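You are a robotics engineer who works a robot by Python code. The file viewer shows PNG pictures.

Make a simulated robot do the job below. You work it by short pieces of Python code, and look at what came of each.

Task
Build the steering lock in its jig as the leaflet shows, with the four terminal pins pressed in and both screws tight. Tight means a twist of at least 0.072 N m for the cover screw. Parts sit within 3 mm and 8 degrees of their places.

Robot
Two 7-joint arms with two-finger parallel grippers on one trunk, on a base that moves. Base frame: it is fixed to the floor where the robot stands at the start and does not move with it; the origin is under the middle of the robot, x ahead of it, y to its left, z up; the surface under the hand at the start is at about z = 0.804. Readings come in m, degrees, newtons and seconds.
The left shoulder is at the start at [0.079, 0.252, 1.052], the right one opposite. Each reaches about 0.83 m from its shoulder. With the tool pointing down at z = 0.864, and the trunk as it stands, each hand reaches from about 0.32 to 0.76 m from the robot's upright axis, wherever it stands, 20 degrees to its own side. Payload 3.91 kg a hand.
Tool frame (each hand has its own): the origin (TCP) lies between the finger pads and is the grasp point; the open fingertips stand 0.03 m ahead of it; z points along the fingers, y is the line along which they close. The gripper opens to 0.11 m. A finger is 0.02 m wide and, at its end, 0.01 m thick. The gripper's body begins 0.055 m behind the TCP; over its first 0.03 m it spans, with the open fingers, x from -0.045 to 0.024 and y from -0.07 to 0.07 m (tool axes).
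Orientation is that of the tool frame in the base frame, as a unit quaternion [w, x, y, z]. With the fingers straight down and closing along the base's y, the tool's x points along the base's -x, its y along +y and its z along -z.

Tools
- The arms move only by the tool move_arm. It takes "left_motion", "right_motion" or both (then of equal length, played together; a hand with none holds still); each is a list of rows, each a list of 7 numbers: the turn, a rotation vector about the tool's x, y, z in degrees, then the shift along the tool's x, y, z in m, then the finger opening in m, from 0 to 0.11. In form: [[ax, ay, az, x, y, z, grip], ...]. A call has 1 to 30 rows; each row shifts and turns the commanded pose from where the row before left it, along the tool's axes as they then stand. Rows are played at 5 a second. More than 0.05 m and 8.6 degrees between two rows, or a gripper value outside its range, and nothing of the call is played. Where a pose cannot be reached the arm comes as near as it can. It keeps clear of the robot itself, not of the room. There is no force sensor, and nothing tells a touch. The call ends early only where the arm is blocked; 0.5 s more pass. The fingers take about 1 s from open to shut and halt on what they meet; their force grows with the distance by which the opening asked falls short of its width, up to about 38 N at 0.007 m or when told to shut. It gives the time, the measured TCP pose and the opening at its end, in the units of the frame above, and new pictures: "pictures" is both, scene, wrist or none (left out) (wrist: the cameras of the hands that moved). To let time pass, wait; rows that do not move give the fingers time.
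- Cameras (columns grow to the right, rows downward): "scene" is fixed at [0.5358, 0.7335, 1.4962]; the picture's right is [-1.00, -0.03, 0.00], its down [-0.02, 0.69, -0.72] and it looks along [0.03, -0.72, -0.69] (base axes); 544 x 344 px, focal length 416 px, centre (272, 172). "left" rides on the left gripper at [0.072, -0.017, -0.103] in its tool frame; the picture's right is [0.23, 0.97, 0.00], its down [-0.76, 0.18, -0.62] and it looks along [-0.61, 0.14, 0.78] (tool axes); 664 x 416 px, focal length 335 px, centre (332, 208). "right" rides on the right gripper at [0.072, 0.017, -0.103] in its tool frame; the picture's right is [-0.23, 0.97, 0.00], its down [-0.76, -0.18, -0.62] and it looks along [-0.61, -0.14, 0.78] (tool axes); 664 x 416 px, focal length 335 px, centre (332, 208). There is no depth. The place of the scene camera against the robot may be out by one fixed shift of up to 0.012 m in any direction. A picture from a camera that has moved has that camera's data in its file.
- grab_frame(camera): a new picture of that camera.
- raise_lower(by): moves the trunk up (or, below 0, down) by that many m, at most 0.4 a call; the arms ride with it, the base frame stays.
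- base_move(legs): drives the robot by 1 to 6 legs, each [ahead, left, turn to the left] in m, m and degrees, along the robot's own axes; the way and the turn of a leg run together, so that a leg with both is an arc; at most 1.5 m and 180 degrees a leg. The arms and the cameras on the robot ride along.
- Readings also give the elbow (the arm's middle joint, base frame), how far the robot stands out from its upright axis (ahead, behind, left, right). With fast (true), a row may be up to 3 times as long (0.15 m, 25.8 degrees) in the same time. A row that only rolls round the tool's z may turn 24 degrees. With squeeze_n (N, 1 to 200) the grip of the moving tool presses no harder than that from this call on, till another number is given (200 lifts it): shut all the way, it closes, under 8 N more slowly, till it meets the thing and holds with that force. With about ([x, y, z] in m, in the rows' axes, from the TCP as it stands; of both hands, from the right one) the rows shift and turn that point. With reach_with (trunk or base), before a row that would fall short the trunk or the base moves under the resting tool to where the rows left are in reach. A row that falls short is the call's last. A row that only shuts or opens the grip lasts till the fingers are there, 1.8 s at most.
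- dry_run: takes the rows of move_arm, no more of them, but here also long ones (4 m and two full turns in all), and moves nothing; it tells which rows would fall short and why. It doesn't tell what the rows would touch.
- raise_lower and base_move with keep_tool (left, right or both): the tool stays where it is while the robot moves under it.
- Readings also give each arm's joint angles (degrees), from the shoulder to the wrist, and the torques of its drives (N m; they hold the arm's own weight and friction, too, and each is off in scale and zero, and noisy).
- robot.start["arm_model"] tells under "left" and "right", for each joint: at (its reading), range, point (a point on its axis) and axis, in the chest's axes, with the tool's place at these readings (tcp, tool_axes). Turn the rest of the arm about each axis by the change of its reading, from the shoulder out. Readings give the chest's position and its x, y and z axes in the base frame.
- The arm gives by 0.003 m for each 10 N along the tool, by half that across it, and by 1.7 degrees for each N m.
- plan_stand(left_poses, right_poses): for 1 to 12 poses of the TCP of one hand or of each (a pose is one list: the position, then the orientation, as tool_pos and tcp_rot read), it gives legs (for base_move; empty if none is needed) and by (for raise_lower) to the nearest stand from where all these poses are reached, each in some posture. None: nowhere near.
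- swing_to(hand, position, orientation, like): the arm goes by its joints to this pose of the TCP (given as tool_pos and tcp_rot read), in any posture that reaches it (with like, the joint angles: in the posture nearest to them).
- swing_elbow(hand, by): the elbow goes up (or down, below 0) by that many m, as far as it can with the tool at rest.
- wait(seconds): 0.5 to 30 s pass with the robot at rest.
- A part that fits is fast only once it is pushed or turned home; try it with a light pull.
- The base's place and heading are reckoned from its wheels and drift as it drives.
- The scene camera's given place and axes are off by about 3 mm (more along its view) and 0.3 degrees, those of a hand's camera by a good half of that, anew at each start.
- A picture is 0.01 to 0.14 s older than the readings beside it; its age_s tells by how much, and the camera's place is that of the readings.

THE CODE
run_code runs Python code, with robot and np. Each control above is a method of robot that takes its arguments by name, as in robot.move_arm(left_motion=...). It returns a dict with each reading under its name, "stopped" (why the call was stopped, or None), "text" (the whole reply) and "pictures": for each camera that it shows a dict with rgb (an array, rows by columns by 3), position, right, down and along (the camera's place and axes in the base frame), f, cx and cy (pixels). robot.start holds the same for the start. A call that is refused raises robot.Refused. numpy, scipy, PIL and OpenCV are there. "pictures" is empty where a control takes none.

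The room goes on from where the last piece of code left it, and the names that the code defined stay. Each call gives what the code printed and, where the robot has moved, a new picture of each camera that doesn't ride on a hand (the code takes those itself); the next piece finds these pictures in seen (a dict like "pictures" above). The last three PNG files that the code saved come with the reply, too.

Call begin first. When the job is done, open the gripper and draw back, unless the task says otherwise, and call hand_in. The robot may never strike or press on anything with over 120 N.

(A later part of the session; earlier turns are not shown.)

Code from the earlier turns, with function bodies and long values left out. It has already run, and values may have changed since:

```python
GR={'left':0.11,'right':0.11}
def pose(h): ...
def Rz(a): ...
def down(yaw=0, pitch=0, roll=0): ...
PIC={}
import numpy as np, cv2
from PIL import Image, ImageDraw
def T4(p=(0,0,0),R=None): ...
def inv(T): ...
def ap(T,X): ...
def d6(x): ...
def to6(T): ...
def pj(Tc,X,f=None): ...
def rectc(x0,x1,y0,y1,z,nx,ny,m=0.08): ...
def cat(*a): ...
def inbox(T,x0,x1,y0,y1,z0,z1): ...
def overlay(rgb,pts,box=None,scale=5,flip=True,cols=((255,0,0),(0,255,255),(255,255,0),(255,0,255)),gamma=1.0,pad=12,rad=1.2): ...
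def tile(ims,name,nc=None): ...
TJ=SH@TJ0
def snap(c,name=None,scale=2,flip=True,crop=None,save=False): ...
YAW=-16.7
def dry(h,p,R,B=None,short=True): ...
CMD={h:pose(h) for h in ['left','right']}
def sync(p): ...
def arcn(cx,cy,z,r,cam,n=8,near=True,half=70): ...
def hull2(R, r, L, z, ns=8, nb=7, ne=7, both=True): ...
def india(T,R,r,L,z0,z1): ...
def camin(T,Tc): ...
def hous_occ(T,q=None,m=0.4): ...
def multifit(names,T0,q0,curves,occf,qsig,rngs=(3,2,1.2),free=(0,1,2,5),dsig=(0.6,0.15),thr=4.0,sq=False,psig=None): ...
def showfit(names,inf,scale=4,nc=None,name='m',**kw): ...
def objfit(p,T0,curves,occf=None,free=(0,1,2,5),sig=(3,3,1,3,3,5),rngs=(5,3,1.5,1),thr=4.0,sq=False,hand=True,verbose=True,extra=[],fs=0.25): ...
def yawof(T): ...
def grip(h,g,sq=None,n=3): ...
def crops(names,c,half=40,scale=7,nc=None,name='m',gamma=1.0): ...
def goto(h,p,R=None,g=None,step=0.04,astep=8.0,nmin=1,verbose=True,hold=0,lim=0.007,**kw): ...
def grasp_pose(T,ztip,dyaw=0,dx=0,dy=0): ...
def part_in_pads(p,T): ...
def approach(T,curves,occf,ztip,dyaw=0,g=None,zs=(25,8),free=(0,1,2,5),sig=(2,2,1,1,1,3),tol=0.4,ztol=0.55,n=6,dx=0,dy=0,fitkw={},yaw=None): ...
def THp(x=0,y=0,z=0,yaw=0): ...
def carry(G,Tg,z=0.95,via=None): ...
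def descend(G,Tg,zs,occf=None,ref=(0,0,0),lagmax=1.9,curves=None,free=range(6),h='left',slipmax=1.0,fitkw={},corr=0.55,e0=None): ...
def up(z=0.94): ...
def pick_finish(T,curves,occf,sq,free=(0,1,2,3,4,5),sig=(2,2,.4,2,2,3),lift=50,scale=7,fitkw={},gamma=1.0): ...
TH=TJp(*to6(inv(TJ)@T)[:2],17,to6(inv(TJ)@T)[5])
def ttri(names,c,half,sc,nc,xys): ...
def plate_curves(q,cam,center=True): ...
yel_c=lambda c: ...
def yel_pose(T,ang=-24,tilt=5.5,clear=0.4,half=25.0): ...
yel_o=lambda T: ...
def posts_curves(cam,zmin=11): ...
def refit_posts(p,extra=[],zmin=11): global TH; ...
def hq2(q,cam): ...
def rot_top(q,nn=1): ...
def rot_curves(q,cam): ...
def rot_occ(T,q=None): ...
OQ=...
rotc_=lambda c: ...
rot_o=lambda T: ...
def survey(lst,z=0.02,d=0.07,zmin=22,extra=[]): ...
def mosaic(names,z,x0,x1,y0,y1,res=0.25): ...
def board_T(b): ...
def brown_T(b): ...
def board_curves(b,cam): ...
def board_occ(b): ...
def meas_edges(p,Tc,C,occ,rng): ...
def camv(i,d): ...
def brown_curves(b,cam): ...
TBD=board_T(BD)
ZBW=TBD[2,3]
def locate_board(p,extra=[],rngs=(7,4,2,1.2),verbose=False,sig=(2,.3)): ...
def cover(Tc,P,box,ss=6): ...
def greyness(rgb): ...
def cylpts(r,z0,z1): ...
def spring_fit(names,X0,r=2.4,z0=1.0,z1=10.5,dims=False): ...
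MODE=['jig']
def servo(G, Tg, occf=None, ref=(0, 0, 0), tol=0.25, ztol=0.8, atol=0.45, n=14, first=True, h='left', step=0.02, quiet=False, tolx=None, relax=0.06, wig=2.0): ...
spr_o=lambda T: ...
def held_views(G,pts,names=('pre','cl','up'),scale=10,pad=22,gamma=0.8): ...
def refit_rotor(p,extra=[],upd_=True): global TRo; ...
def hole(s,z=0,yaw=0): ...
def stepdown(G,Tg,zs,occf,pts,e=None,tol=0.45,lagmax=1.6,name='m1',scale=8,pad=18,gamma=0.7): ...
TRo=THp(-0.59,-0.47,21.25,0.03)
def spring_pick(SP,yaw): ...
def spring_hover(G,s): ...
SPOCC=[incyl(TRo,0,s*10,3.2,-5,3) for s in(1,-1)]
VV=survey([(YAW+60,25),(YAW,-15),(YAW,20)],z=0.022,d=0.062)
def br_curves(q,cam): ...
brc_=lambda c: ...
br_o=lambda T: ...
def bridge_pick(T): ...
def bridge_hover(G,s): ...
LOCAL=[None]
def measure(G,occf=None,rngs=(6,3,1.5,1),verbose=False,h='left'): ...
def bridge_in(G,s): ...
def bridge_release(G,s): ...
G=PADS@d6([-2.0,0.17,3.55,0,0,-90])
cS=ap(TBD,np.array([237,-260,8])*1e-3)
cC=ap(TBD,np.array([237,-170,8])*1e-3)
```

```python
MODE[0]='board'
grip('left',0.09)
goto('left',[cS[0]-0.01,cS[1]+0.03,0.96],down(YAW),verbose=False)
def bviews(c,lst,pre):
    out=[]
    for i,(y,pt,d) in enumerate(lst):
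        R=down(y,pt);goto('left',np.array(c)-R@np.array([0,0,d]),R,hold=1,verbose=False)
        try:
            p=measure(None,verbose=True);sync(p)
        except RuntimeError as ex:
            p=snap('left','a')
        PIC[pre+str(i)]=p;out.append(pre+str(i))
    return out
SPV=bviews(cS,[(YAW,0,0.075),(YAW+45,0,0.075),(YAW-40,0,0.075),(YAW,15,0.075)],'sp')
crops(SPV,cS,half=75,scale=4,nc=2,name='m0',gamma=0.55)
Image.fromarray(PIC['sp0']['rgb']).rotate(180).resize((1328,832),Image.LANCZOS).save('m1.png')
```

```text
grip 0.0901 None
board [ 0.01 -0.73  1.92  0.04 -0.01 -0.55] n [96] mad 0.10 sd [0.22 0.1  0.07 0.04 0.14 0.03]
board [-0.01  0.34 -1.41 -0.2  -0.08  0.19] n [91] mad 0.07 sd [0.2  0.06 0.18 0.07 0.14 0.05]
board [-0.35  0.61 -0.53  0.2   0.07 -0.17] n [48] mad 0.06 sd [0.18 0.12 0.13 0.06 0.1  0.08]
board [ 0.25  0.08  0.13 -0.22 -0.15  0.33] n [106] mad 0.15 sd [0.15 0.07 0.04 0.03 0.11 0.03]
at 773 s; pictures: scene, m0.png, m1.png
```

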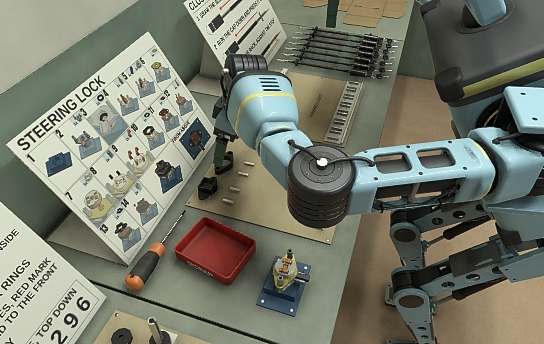

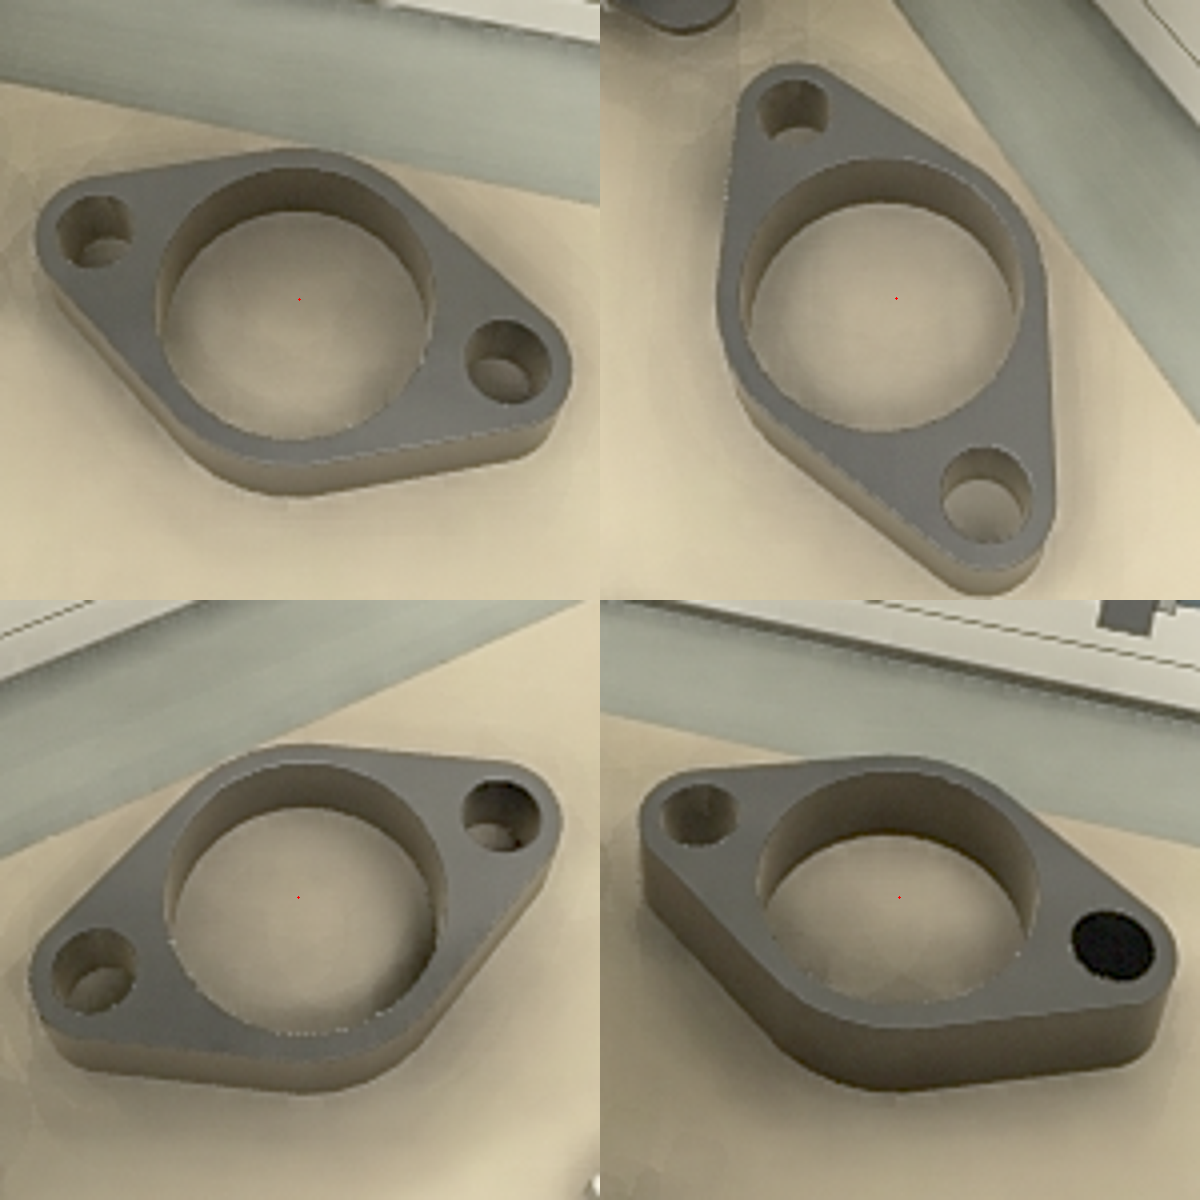

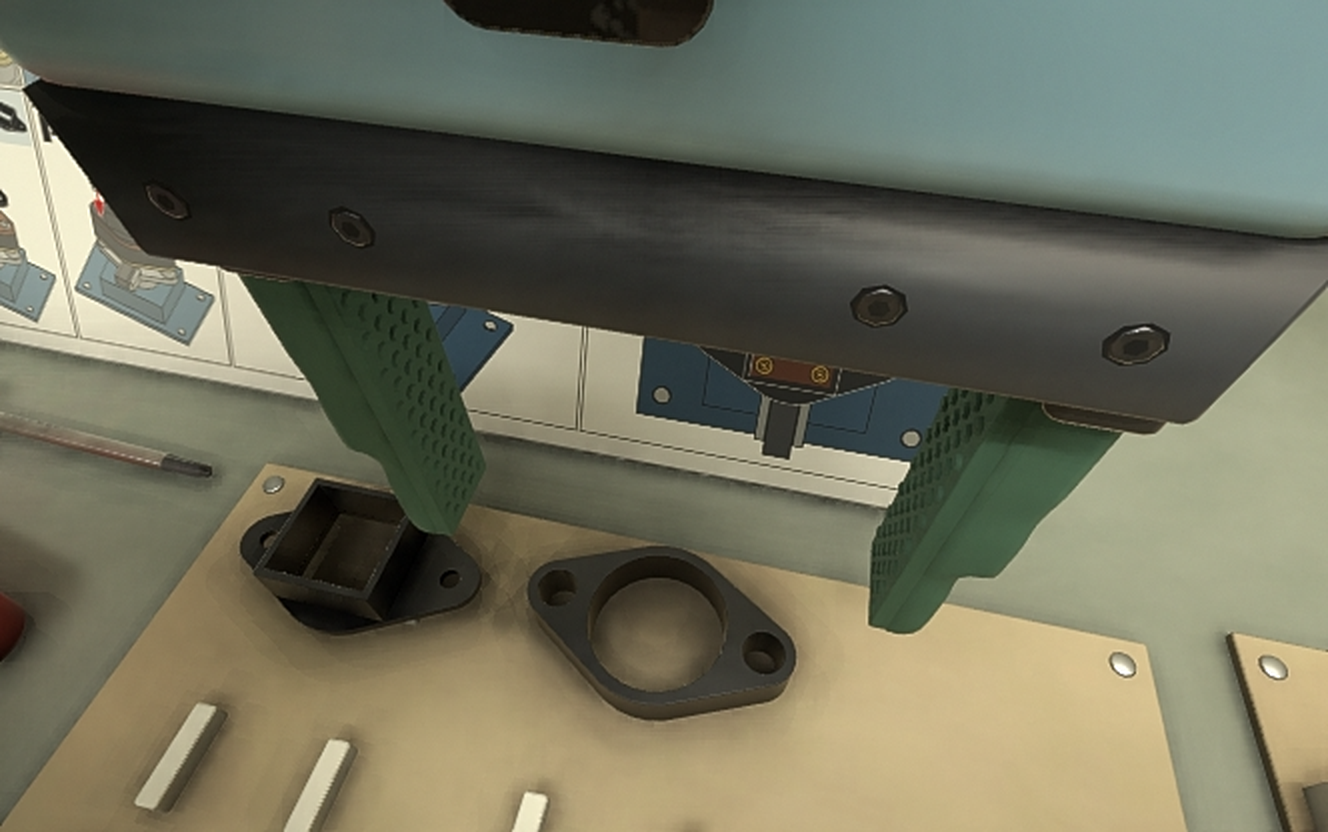

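```python
XL=ttri(SPV,cS,75,4,2,[(93,231),(793,110),(93,970),(700,815)]);XR=ttri(SPV,cS,75,4,2,[(508,361),(986,495),(500,816),(1113,945)])
print(XL,XR)
XL=XL[0] if isinstance(XL,tuple) else XL;XR=XR[0] if isinstance(XR,tuple) else XR
dv=XL-XR;yw=np.degrees(np.arctan2(dv[1],dv[0]))-90;print(yw,np.linalg.norm(dv),((XL+XR)/2)[2]-ZBW)
def spc_curves(q,cam):
    R,r,L,t,hp,hc=q[:6]
    top,bot=hull2(R,r,L,0,10,9,9),hull2(R,r,L,-t,10,9,9)
    top0=hull2(22,8.5,29,0,10,9,9);tg=top0[:,1]-top0[:,0];n=np.stack([tg[:,1],-tg[:,0]],1);n*=np.sign((n*top0[:,0,:2]).sum(1))[:,None]
    near=(n*(np.array(cam[:2])*1e-3-top0[:,0,:2])).sum(1)>0
    c=[np.where(near[:,None,None],bot,top)]
    for y,rr,k in ((L,hp,10),(-L,hp,10),(0,hc,24)):
        c+=[arcn(0,y,0,rr,cam,k,True,70),arcn(0,y,0,rr,cam,k,False,70)]
    c+=[arcn(0,0,-t,hc,cam,14,False,55)]
    return cat(*c)
T0=T4((XL+XR)/2,Rz(yw))
TSP,SQ,inf=multifit(SPV,T0,np.array([22,8.5,29,14.5,5.35,18.5]),spc_curves,lambda T,q:[],1.0,free=(0,1,2,5))
print(SQ,to6(inv(TBD)@TSP),yawof(TSP),inf['sd'][:10]);showfit(SPV,inf,scale=4,nc=2,name='m0',gamma=0.55)
```

```text
(array([0.6867, 0.0263, 0.8207]), array([[-0.1,  0.1],
       [-0.6, -0. ],
       [-0.6, -0.9],
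       [ 0.4,  0.5]])) (array([ 0.6654, -0.0274,  0.8203]), array([[ 0.2,  0. ],
       [-0.6,  0.5],
       [-0.7, -0.4],
       [ 0.2,  0. ]]))
-21.659900013376756 0.05778077585001496 0.0160982848382365
fit n [175, 172, 175, 166] mad 0.14
[21.839   8.3656 29.0037 14.2831  5.4155 18.6439] [ 234.8156 -259.9355   14.9514    0.        0.       -5.048 ] -21.835311852241205 [0.03   0.0258 0.0397 0.0607 0.0188 0.0243 0.0847 0.0526 0.18   0.0346]
at 773 s; pictures: m0.png
```

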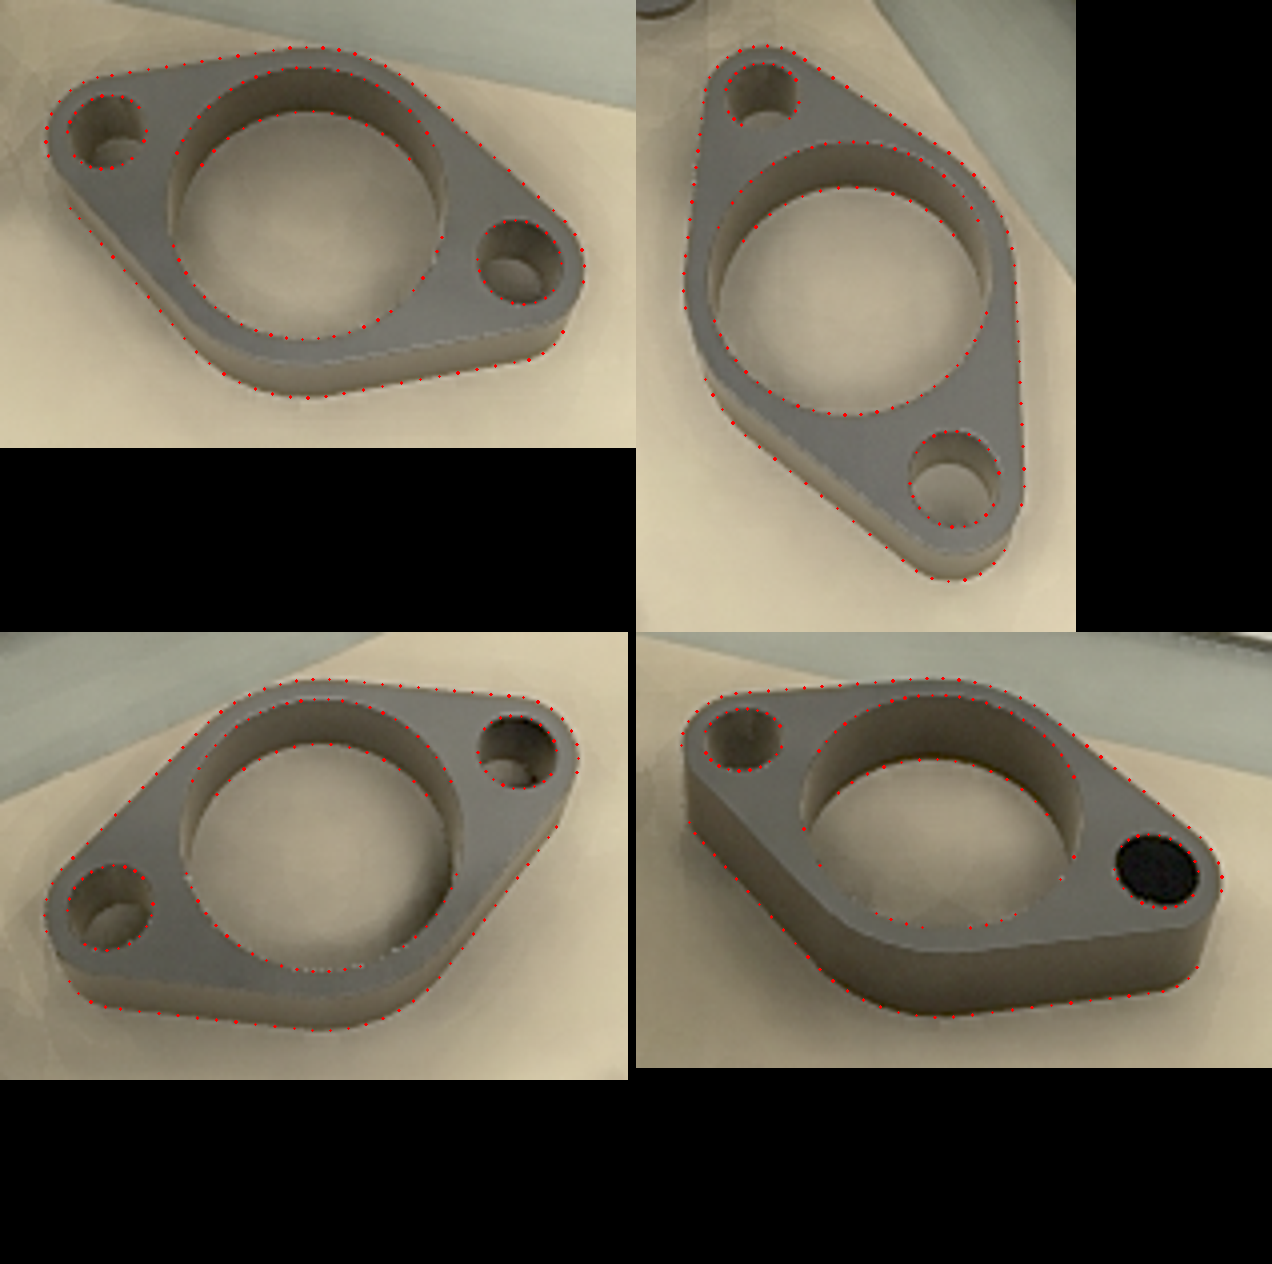

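```python
cC=ap(TBD,np.array([237,-175,10])*1e-3)
up(0.91)
CVV=bviews(cC,[(YAW,0,0.08),(YAW+45,0,0.08),(YAW+90,0,0.085),(YAW-40,0,0.08),(YAW,25,0.08),(YAW,-15,0.085)],'cv')
crops(CVV,cC,half=75,scale=3,nc=3,name='m0',gamma=0.5)
```

```text
board [-2.03  0.11  0.63 -0.16  0.24 -0.41] n [44] mad 0.11 sd [0.33 0.24 0.4  0.13 0.2  0.08]
board [ 1.58  0.51 -0.21 -0.17  0.11 -0.22] n [50] mad 0.10 sd [0.28 0.21 0.34 0.11 0.2  0.07]
board [ 0.73  0.69  0.1   0.01 -0.17  0.27] n [89] mad 0.09 sd [0.33 0.14 0.45 0.18 0.18 0.11]
board [-0.08 -0.94  0.35  0.32 -0.03  0.13] n [136] mad 0.10 sd [0.1  0.11 0.15 0.08 0.05 0.03]
board [ 0.9   0.39 -0.35 -0.16  0.05 -0.16] n [88] mad 0.12 sd [0.31 0.2  0.13 0.13 0.19 0.04]
board [-1.2  -1.05 -1.3   0.31 -0.08 -0.02] n [57] mad 0.09 sd [0.2  0.09 0.24 0.05 0.12 0.07]
board [ 0.81  1.6   0.54 -0.16  0.19  0.07] n [46] mad 0.12 sd [0.34 0.31 0.39 0.19 0.21 0.05]
at 785 s; pictures: scene, m0.png
```

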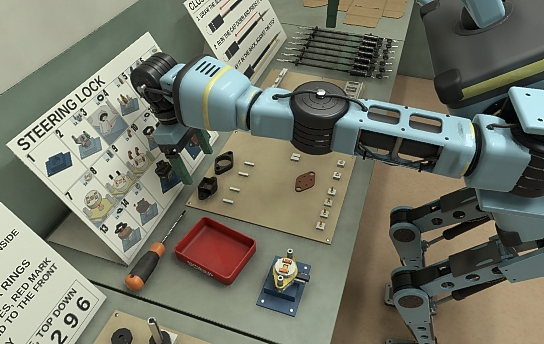

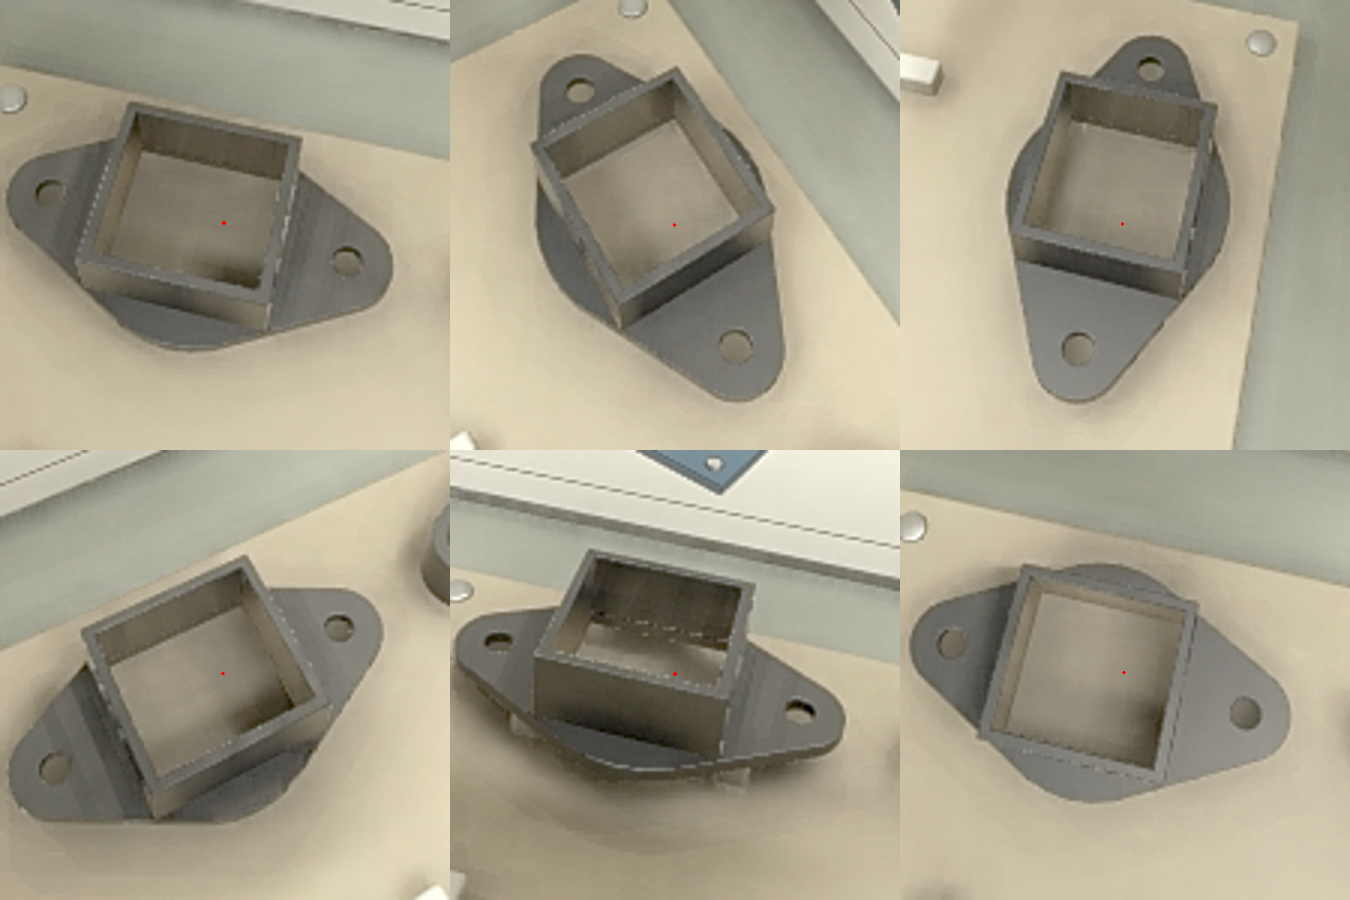

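```python
XL,e1=ttri(CVV,cC,75,3,3,[(50,193),(580,90),(1150,68),(54,768),(497,641),(951,644)]);XR,e2=ttri(CVV,cC,75,3,3,[(346,261),(735,347),(1078,349),(339,628),(799,711),(1245,713)])
XC1,e3=ttri(CVV,cC,75,3,3,[(131,102),(676,67),(1215,104),(82,633),(590,549),(1024,565)])
dv=XL-XR;yw=np.degrees(np.arctan2(dv[1],dv[0]))-90;print(yw,np.linalg.norm(dv),((XL+XR)/2)[2]-ZBW,e1,e2,e3)
T0=T4((XL+XR)/2,Rz(yw));print(ap(inv(T0),XC1)*1e3)
def cov_curves(q,cam):
    R,r,L,t,hp,bo,bi,bh=q[:8]
    c=[plate_curves([R,r,L,t,hp,0],cam,False)]
    c+=[rectc(-bo,bo,-bo,bo,bh,12,12,0.1),rectc(-bi,bi,-bi,bi,bh,10,10,0.1)]
    return cat(*c)
def cov_occ(T,q=None):
    R,r,L,t,hp,bo,bi,bh=(CVQ if q is None else q)[:8]
    return [inbox(T,-bo-0.3,bo+0.3,-bo-0.3,bo+0.3,0.2,bh-0.8)]
x=ap(inv(T0),XC1)*1e3
TCV,CVQ,inf=multifit(CVV,T0,np.array([22,8.5,29,2,2.7,abs(x[:2]).mean(),abs(x[:2]).mean()-1.6,x[2]]),cov_curves,cov_occ,1.0,free=(0,1,2,5))
print(CVQ,to6(inv(TBD)@TCV),yawof(TCV),inf['sd'][:12]);showfit(CVV,inf,scale=3,nc=3,name='m0',gamma=0.5)
```

```text
-16.684593326992058 0.057853298292449125 0.010569934301355444 [[ 0.3 -0.6]
 [ 0.3  0.5]
 [-1.2 -0. ]
 [-0.7 -0.5]
 [-0.4  0.3]
 [-0.2 -0.4]] [[-0.5 -0.7]
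 [-0.1  0.8]
 [-1.3  0.2]
 [-0.4 -0.6]
 [-0.   0.4]
 [-0.2 -0.8]] [[ 0.4 -0.6]
 [ 0.1  0.1]
 [-1.  -0.2]
 [-0.3  0.5]
 [ 0.2  0.3]
 [-0.1 -0.9]]
[15.2726 16.2104 14.0818]
fit n [163, 164, 168, 172, 171, 169] mad 0.26
[21.8024  8.3492 28.982   2.5898  2.8674 16.5966 14.6299 14.6988] [ 234.9374 -170.0207   10.113     0.        0.       -0.0841] -16.871404691399118 [0.0248 0.0248 0.0287 0.0835 0.0229 0.0211 0.0222 0.0581 0.0494 0.0427 0.1221 0.0309]
at 785 s; pictures: m0.png
```

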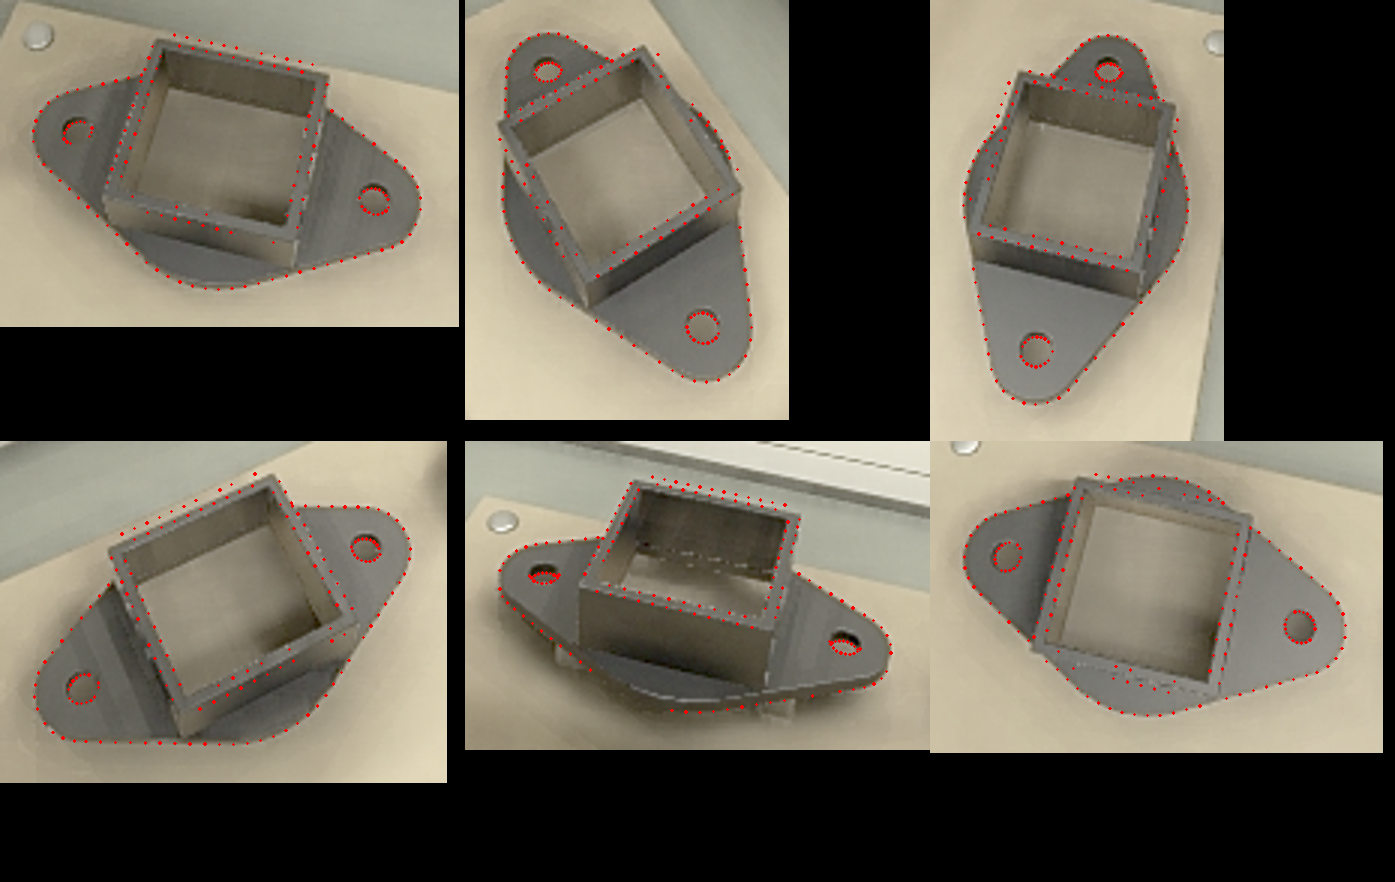

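```python
def cov_curves(q,cam):
    R,r,L,t,hp,bx,by,w,bh=q[:9]
    c=[plate_curves([R,r,L,t,hp,0],cam,False)]
    c+=[rectc(-bx,bx,-by,by,bh,12,12,0.1),rectc(-bx+w,bx-w,-by+w,by-w,bh,10,10,0.1)]
    return cat(*c)
def cov_occ(T,q=None):
    R,r,L,t,hp,bx,by,w,bh=(CVQ if q is None else q)[:9]
    return [inbox(T,-bx-0.3,bx+0.3,-by-0.3,by+0.3,0.2,bh-0.8)]
TCV,CVQ,inf=multifit(CVV,TCV,np.array([21.85,8.4,29,2.6,2.8,15.4,16.4,1.8,14.2]),cov_curves,cov_occ,1.0,free=(0,1,2,5),rngs=(2.5,1.5,1.2))
print(CVQ,to6(inv(TBD)@TCV),yawof(TCV),inf['sd'][:12]);showfit(CVV,inf,scale=3,nc=3,name='m0',gamma=0.5)
up(0.95)
MODE[0]='jig'
goto('left',[TH[0,3],TH[1,3],0.95],down(YAW),verbose=False)
VV=survey([(YAW,0),(YAW+45,0),(YAW+90,0),(YAW-45,0),(YAW,-15)],z=0.02,d=0.06,zmin=None)
for v in VV:
    p=PIC[v];refit_posts(p,zmin=22)
    T,inf=objfit(p,TRo,lambda c:rot_top(OQ),None,free=(0,1,5),sig=(1,1,1,1,1,1),extra=hous_occ(TH)[3:]+SPOCC,rngs=(2.2,1.2),verbose=False)
    print('   rotor in housing',np.round(to6(inv(TH)@T),2),inf['n'],inf['mad'])
crops(VV,ap(TH,[0,0,0.02]),half=75,scale=3,nc=3,name='m1')
```

```text
fit n [174, 182, 185, 180, 169, 190] mad 0.22
[21.8011  8.3761 28.9656  2.5229  2.8358 15.6818 16.7328  2.0564 14.0344] [ 234.8991 -169.9877   10.1133    0.        0.       -0.057 ] -16.844245904728904 [0.0239 0.0251 0.0289 0.0841 0.0231 0.0201 0.0201 0.0213 0.0539 0.0488 0.0426 0.1216]
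left at [0.7227 0.0748 0.9331] err mm [ -2.1  -0.4 -16.9] rot err [-0.15 -0.16  0.2 ] grip 0.0901 t 785.9
!!! SHORT None ['left hand out of reach, approached as far as the arm can: row 3 (row 3: the arm is stretched; short by 0.018 m and 0.0 degrees)']
Traceback (most recent call last):
  File "code107", line 11, in <module>
    up(0.95)
    ~~^^^^^^
  File "code50", line 4, in up
    P,R=CMD['left'];goto('left',[P[0],P[1],max(z,P[2])],verbose=False,step=0.025)
                    ~~~~^^^^^^^^^^^^^^^^^^^^^^^^^^^^^^^^^^^^^^^^^^^^^^^^^^^^^^^^^
  File "code40", line 21, in goto
    print('!!! SHORT',r['stopped'],[l for l in r['text'].split('\n') if 'reach' in l or 'block' in l]);CMD[h]=(p1,R1);raise RuntimeError('short')
                                                                                                                      ^^^^^^^^^^^^^^^^^^^^^^^^^^^
RuntimeError: short
at 786 s; pictures: scene, m0.png
```

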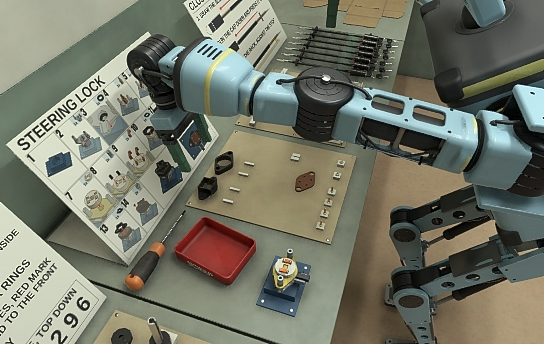

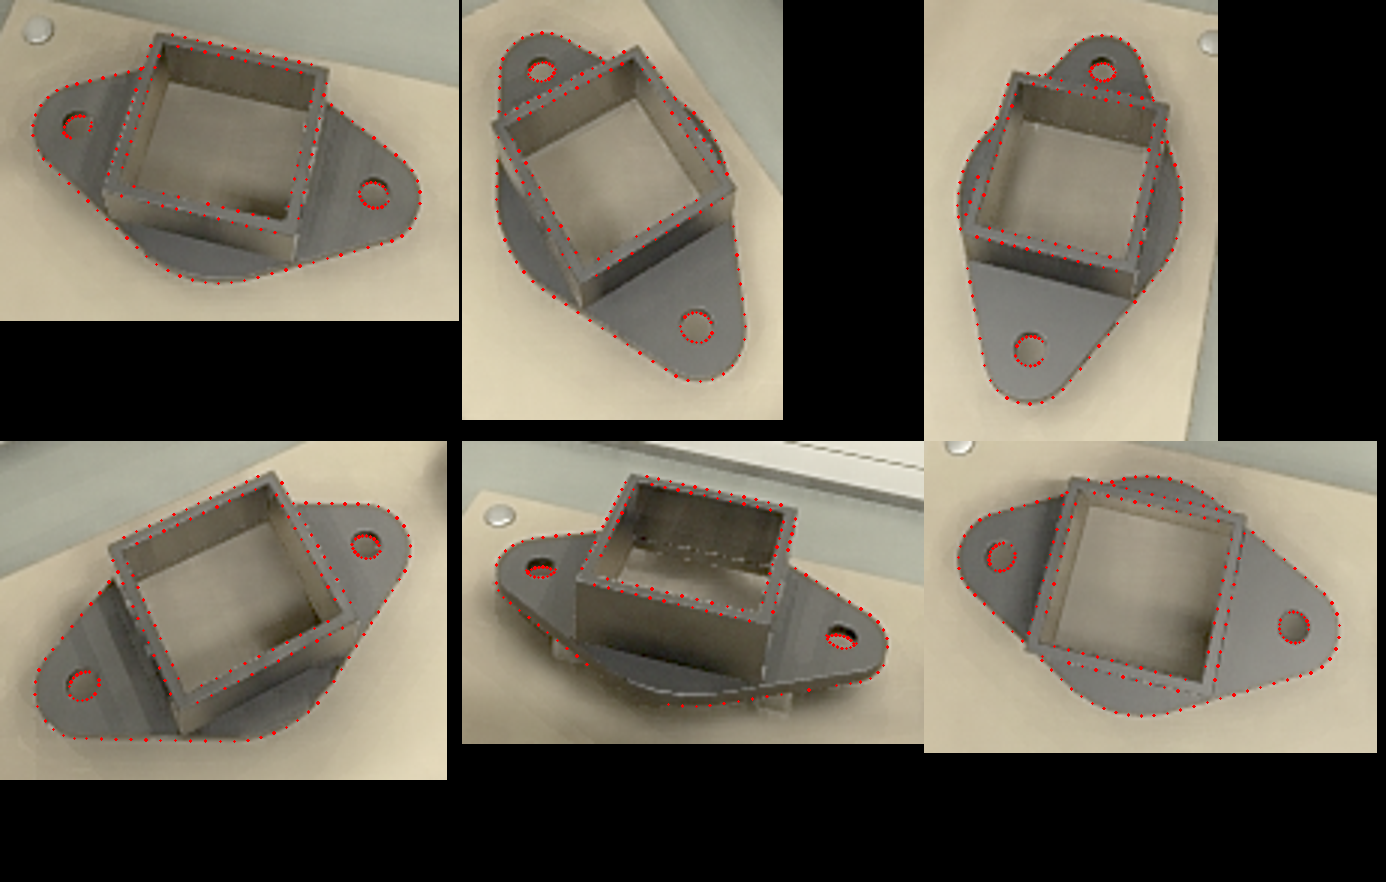

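```python
goto('left',[0.66,0.12,0.945],down(YAW),verbose=False)
MODE[0]='jig'
goto('left',[TH[0,3],TH[1,3],0.945],down(YAW),verbose=False)
VV=survey([(YAW,0),(YAW+45,0),(YAW+90,0),(YAW-45,0),(YAW,-15)],z=0.02,d=0.06,zmin=None)
for v in VV:
    p=PIC[v];refit_posts(p,zmin=22)
    T,inf=objfit(p,TRo,lambda c:rot_top(OQ),None,free=(0,1,5),sig=(1,1,1,1,1,1),extra=hous_occ(TH)[3:]+SPOCC,rngs=(2.2,1.2),verbose=False)
    print('   rotor in housing',np.round(to6(inv(TH)@T),2),inf['n'],inf['mad'])
crops(VV,ap(TH,[0,0,0.02]),half=75,scale=3,nc=3,name='m1')
```

```text
locate [-0.7   0.74 -1.24  0.24  0.03 -0.1 ] n [134] mad 0.12 sd [0.04 0.05 0.1  0.11 0.11 0.04]
locate [ 0.63 -0.69  0.24 -0.08  0.09  0.17] n [133] mad 0.11 sd [0.05 0.04 0.12 0.08 0.12 0.04]
locate [-0.27 -0.16  0.63  0.11 -0.1  -0.27] n [138] mad 0.14 sd [0.04 0.05 0.14 0.1  0.11 0.04]
locate [-0.41 -0.78  0.1  -0.34 -0.22 -0.13] n [115] mad 0.12 sd [0.05 0.05 0.12 0.11 0.1  0.05]
locate [-0.49  0.26  0.17  0.25 -0.16  0.39] n [188] mad 0.20 sd [0.05 0.07 0.1  0.14 0.13 0.04]
housing in jig [ 0.06  0.16 17.    0.    0.    0.63] [80] [0.03 0.03 0.07] mad 0.28
   rotor in housing [-0.14 -0.62 21.25  0.    0.    0.34] [84] 0.21535185336378868
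housing in jig [-0.06  0.14 17.    0.    0.    0.7 ] [85] [0.03 0.04 0.06] mad 0.31
   rotor in housing [-0.06 -0.54 21.25  0.    0.    0.32] [84] 0.15456397950877146
housing in jig [-0.02  0.2  17.    0.    0.    0.63] [88] [0.03 0.04 0.05] mad 0.26
   rotor in housing [-0.07 -0.62 21.25  0.    0.    0.49] [91] 0.1978830506466078
housing in jig [-0.07  0.21 17.    0.    0.    0.7 ] [86] [0.03 0.03 0.06] mad 0.22
   rotor in housing [-0.09 -0.58 21.25  0.    0.    0.23] [84] 0.15469377992782338
housing in jig [-0.32  0.04 17.    0.    0.    0.68] [88] [0.03 0.03 0.06] mad 0.38
   rotor in housing [-0.04 -0.55 21.25  0.    0.    0.36] [84] 0.13958971967725559
at 799 s; pictures: scene, m1.png
```

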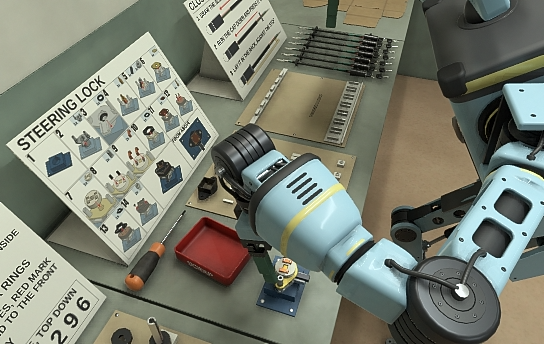

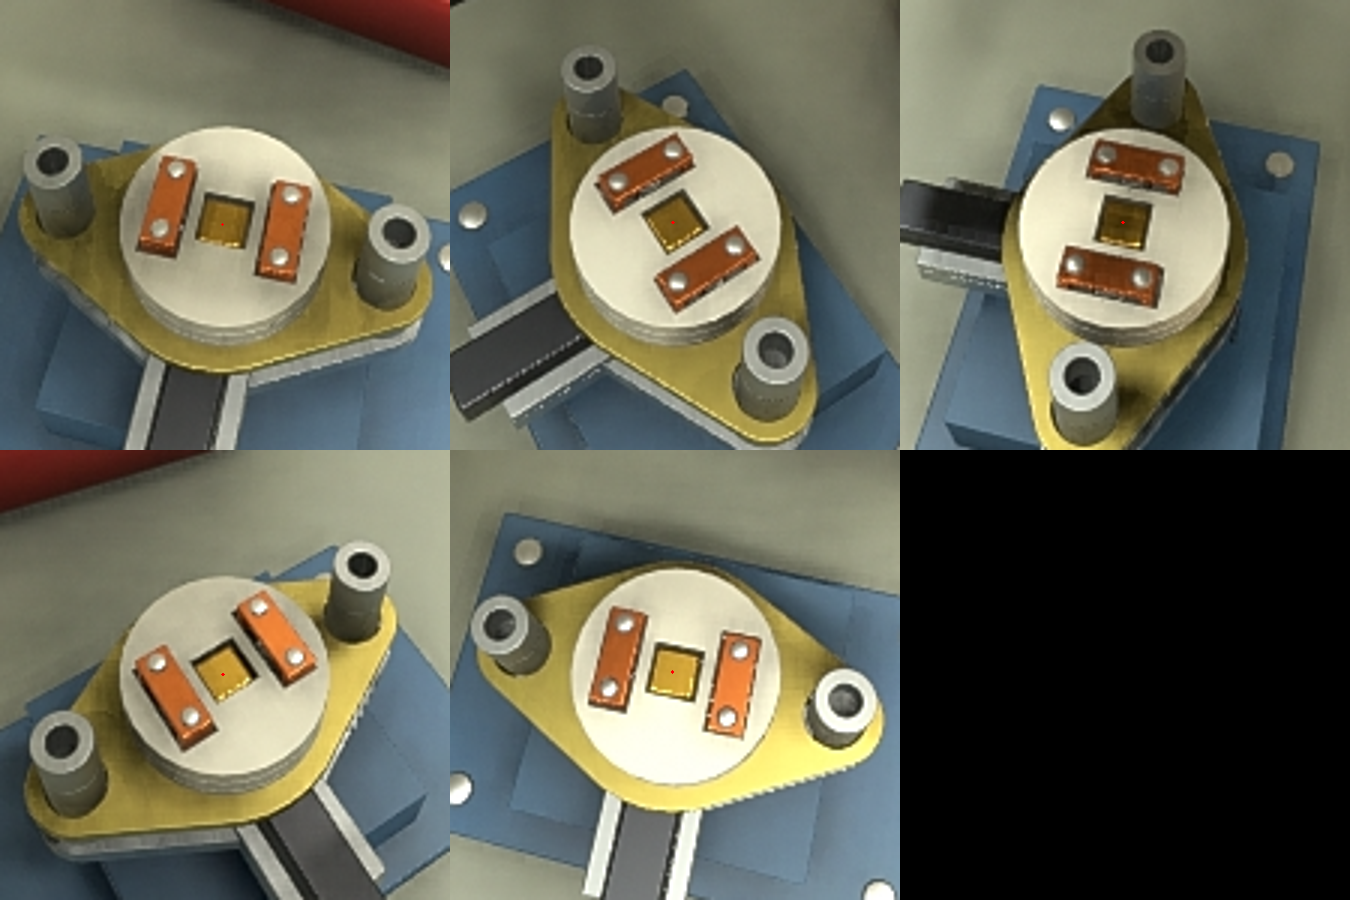

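```python
TH=TJ@d6([-0.03,0.18,17,0,0,0.67]);TRo=TH@d6([-0.08,-0.58,21.25,0,0,0.35])
up(0.945);MODE[0]='board'
spc_c=lambda c:spc_curves(SQ,c)
def spc_o(T): return [india(T,22.3,8.9,29,-SQ[3]-0.3,0.3)]
P,R=grasp_pose(TSP,25,90)
goto('left',[P[0],P[1],0.93],R,g=0.062,verbose=False,step=0.03)
TSP,p,inf=approach(TSP,spc_c,None,-10.5,dyaw=90,g=0.062,zs=(35,16))
tile([overlay(p['rgb'],[inf['uv']],scale=4,pad=45,gamma=0.6)],'m0')
```

```text
objfit [-0.92 -0.24 -0.43  0.53] sd [0.02 0.05 0.11 0.07] n [175] mad 0.21
objfit [ 0.47  0.61 -0.32 -0.07] sd [0.02 0.05 0.09 0.07] n [170] mad 0.18
 at part: tool err [-0.43  0.74  0.93] in pads [ -0.43  -0.74  11.43   0.     0.   -89.99] sd [0.02 0.04 0.08 0.07] mad 0.16
 at part: tool err [-0.98 -0.11  0.15] in pads [ -0.98   0.11  10.65  -0.    -0.   -90.01] sd [0.02 0.04 0.08 0.07] mad 0.20
 at part: tool err [ 0.1  -0.57 -0.06] in pads [  0.1    0.57  10.44  -0.    -0.   -90.05] sd [0.02 0.04 0.09 0.07] mad 0.17
 at part: tool err [ 0.59  0.4  -0.07] in pads [  0.59  -0.4   10.43  -0.    -0.   -90.  ] sd [0.02 0.04 0.08 0.07] mad 0.18
 at part: tool err [-0.87 -0.19 -0.12] in pads [ -0.87   0.19  10.38   0.     0.   -89.98] sd [0.02 0.04 0.09 0.07] mad 0.19
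 at part: tool err [ 0.34  0.34 -0.05] in pads [  0.34  -0.34  10.45  -0.    -0.   -90.04] sd [0.02 0.04 0.08 0.07] mad 0.15
at 809 s; pictures: scene, m0.png
```

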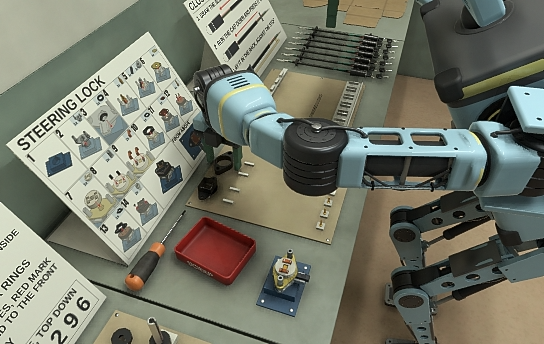

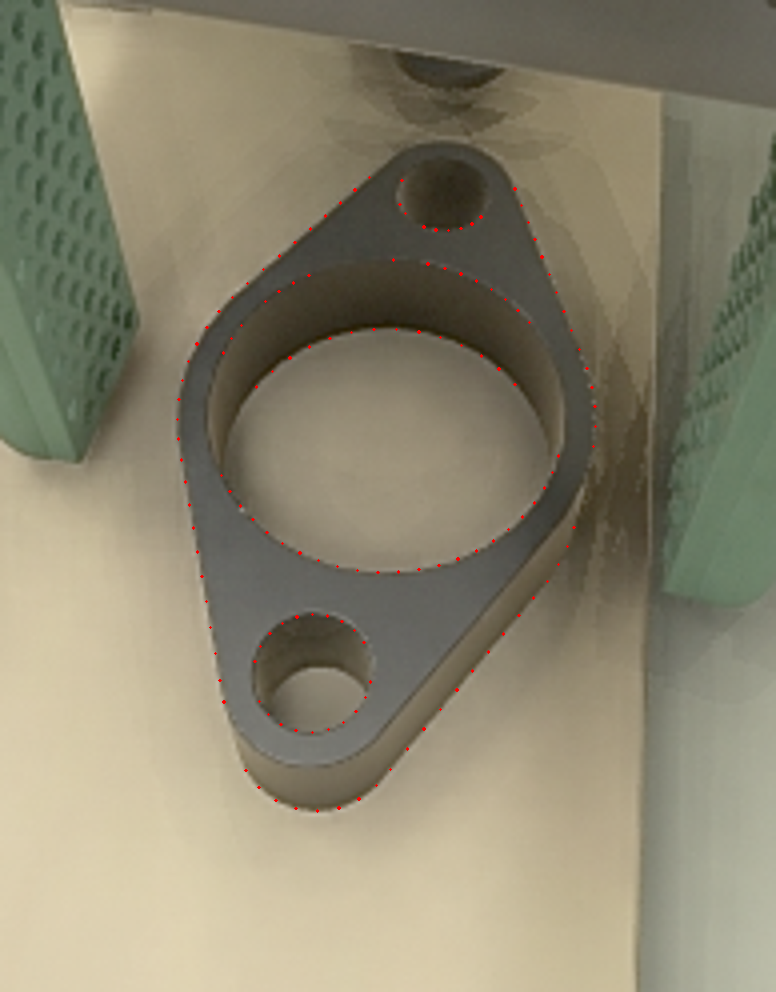

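```python
G=pick_finish(TSP,spc_c,None,15,lift=45,scale=4,gamma=0.6,sig=(2,2,.4,1,1,3))
MODE[0]='jig'
goto('left',[0.64,0.10,0.925],verbose=False,step=0.025)
HS=14.7
Tg=THp(0,-0.12,30+HS+10)
carry(G,Tg,z=0.93)
p,e=servo(G,Tg,spc_o,n=2,tol=1)
Ta,inf=objfit(p,p['Tt']@G,spc_c,None,free=range(6),sig=(1,1,.4,1,1,2),rngs=(3,1.5,1));print(np.round(part_in_pads(p,Ta),2))
i2=refit_posts(p,extra=spc_o(Ta),zmin=13) if False else None
tile([overlay(p['rgb'],[inf['uv'],pj(p['Tc'],ap(TH,posts_curves(camin(TH,p['Tc']),29)[:,0]))],scale=5,pad=35,gamma=0.7)],'m1')
```

```text
grip 0.0433 None
objfit [-0.45  0.16 -0.04  0.16  0.02 -0.04] sd [0.03 0.04 0.11 0.12 0.15 0.08] n [137] mad 0.17
in pads [  0.5    0.11  10.41   0.14  -0.11 -90.08] grip 0.0433
 servo 0 [ 1.14 -0.2  -0.09 -0.    0.17 -0.03] n 80 mad 0.11
 servo 1 [-0.31  0.21 -0.07 -0.03  0.16 -0.05] n 77 mad 0.12
objfit [-0.02  0.01 -0.04  0.02 -0.01  0.09] sd [0.03 0.05 0.11 0.13 0.17 0.08] n [138] mad 0.21
[  0.51   0.13  10.36   0.14  -0.13 -89.99]
at 818 s; pictures: scene, m.png, m1.png
```

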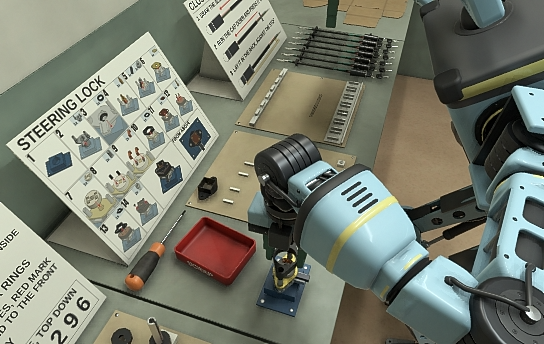

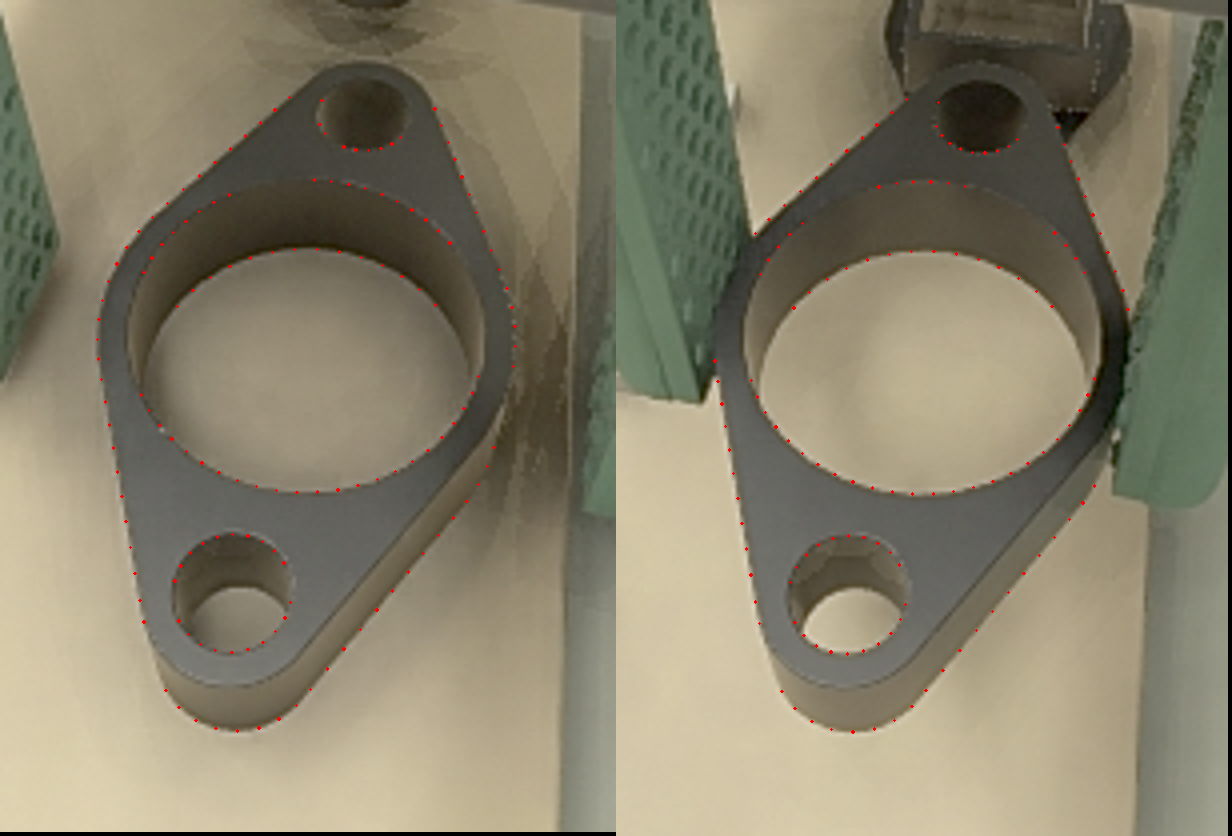

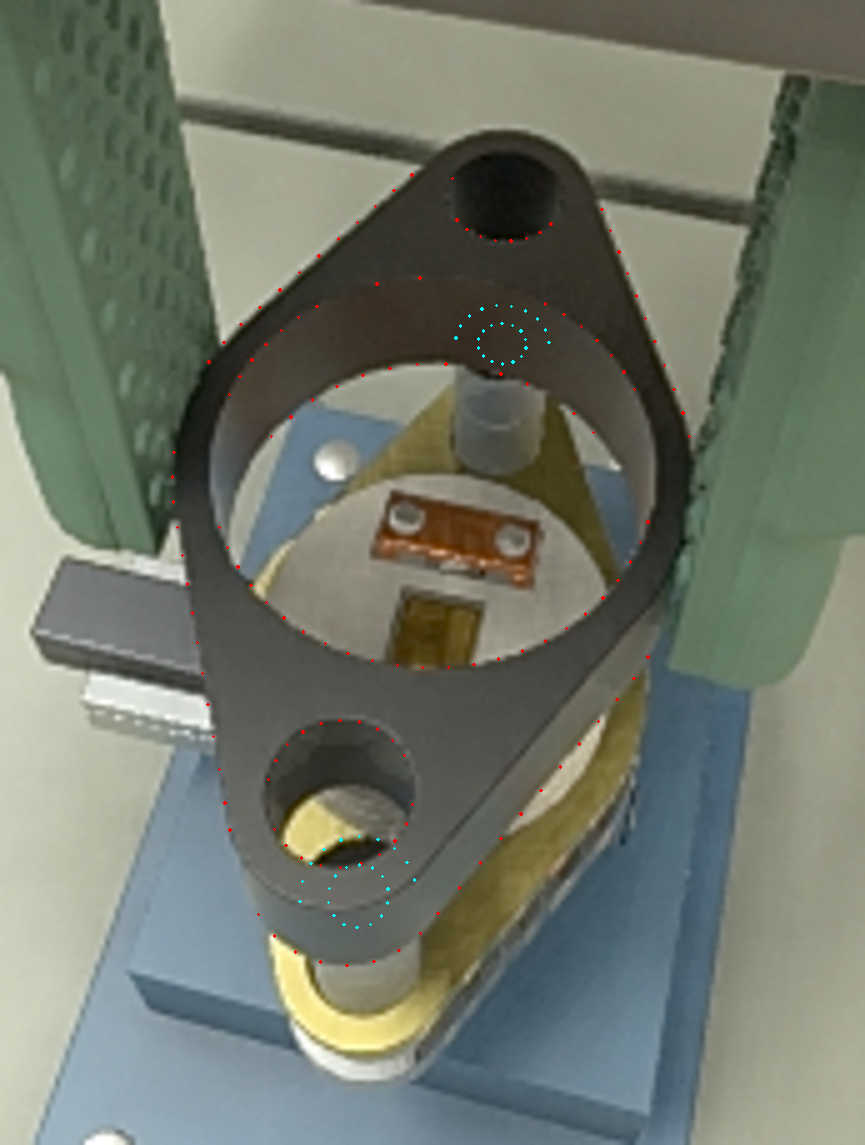

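```python
G=inv(p['Tt'])@Ta
Tg=THp(0,-0.1,30+HS+1.8)
p,e=servo(G,Tg,spc_o,tol=0.25,atol=0.35,quiet=True)
Tg0=THp(0,-0.1,11.4+HS)
p,e=descend(G,Tg0,[18.5,16.5,14,11.5],spc_o,curves=spc_c,e0=e,corr=0.45)
tile([overlay(p['rgb'],[p['pinf']['uv']],scale=5,pad=35,gamma=0.7)],'m1')
```

```text
servo 13 [-0.51 -0.23 -0.47 -0.04  0.1   0.  ] n 75 mad 0.13
 z cmd 18.5 is [-0.41 -0.19 18.71 -0.01  0.19  0.02] lag 0.21 slip [ 0.01 -0.06  0.11 -0.14  0.35 -0.11] mad 0.25 tq [11.13, 0.54, 7.56, 1.21]
 z cmd 16.5 is [-0.42 -0.01 16.54 -0.09  0.18  0.05] lag 0.04 slip [-0.   -0.09  0.15 -0.19  0.23 -0.04] mad 0.23 tq [10.94, 0.69, 7.82, 1.27]
 z cmd 14.0 is [-0.37 -0.04 14.37 -0.03  0.2   0.02] lag 0.37 slip [ 0.02 -0.14  0.23 -0.41  0.29  0.02] mad 0.20 tq [11.06, 1.16, 7.74, 1.14]
 z cmd 11.5 is [ 0.11 -0.09 11.95 -0.07  0.4   0.05] lag 0.45 slip [ 0.02 -0.15  0.24 -0.64  0.27 -0.01] mad 0.21 tq [10.84, 0.82, 7.95, 1.05]
at 830 s; pictures: scene, m1.png
```

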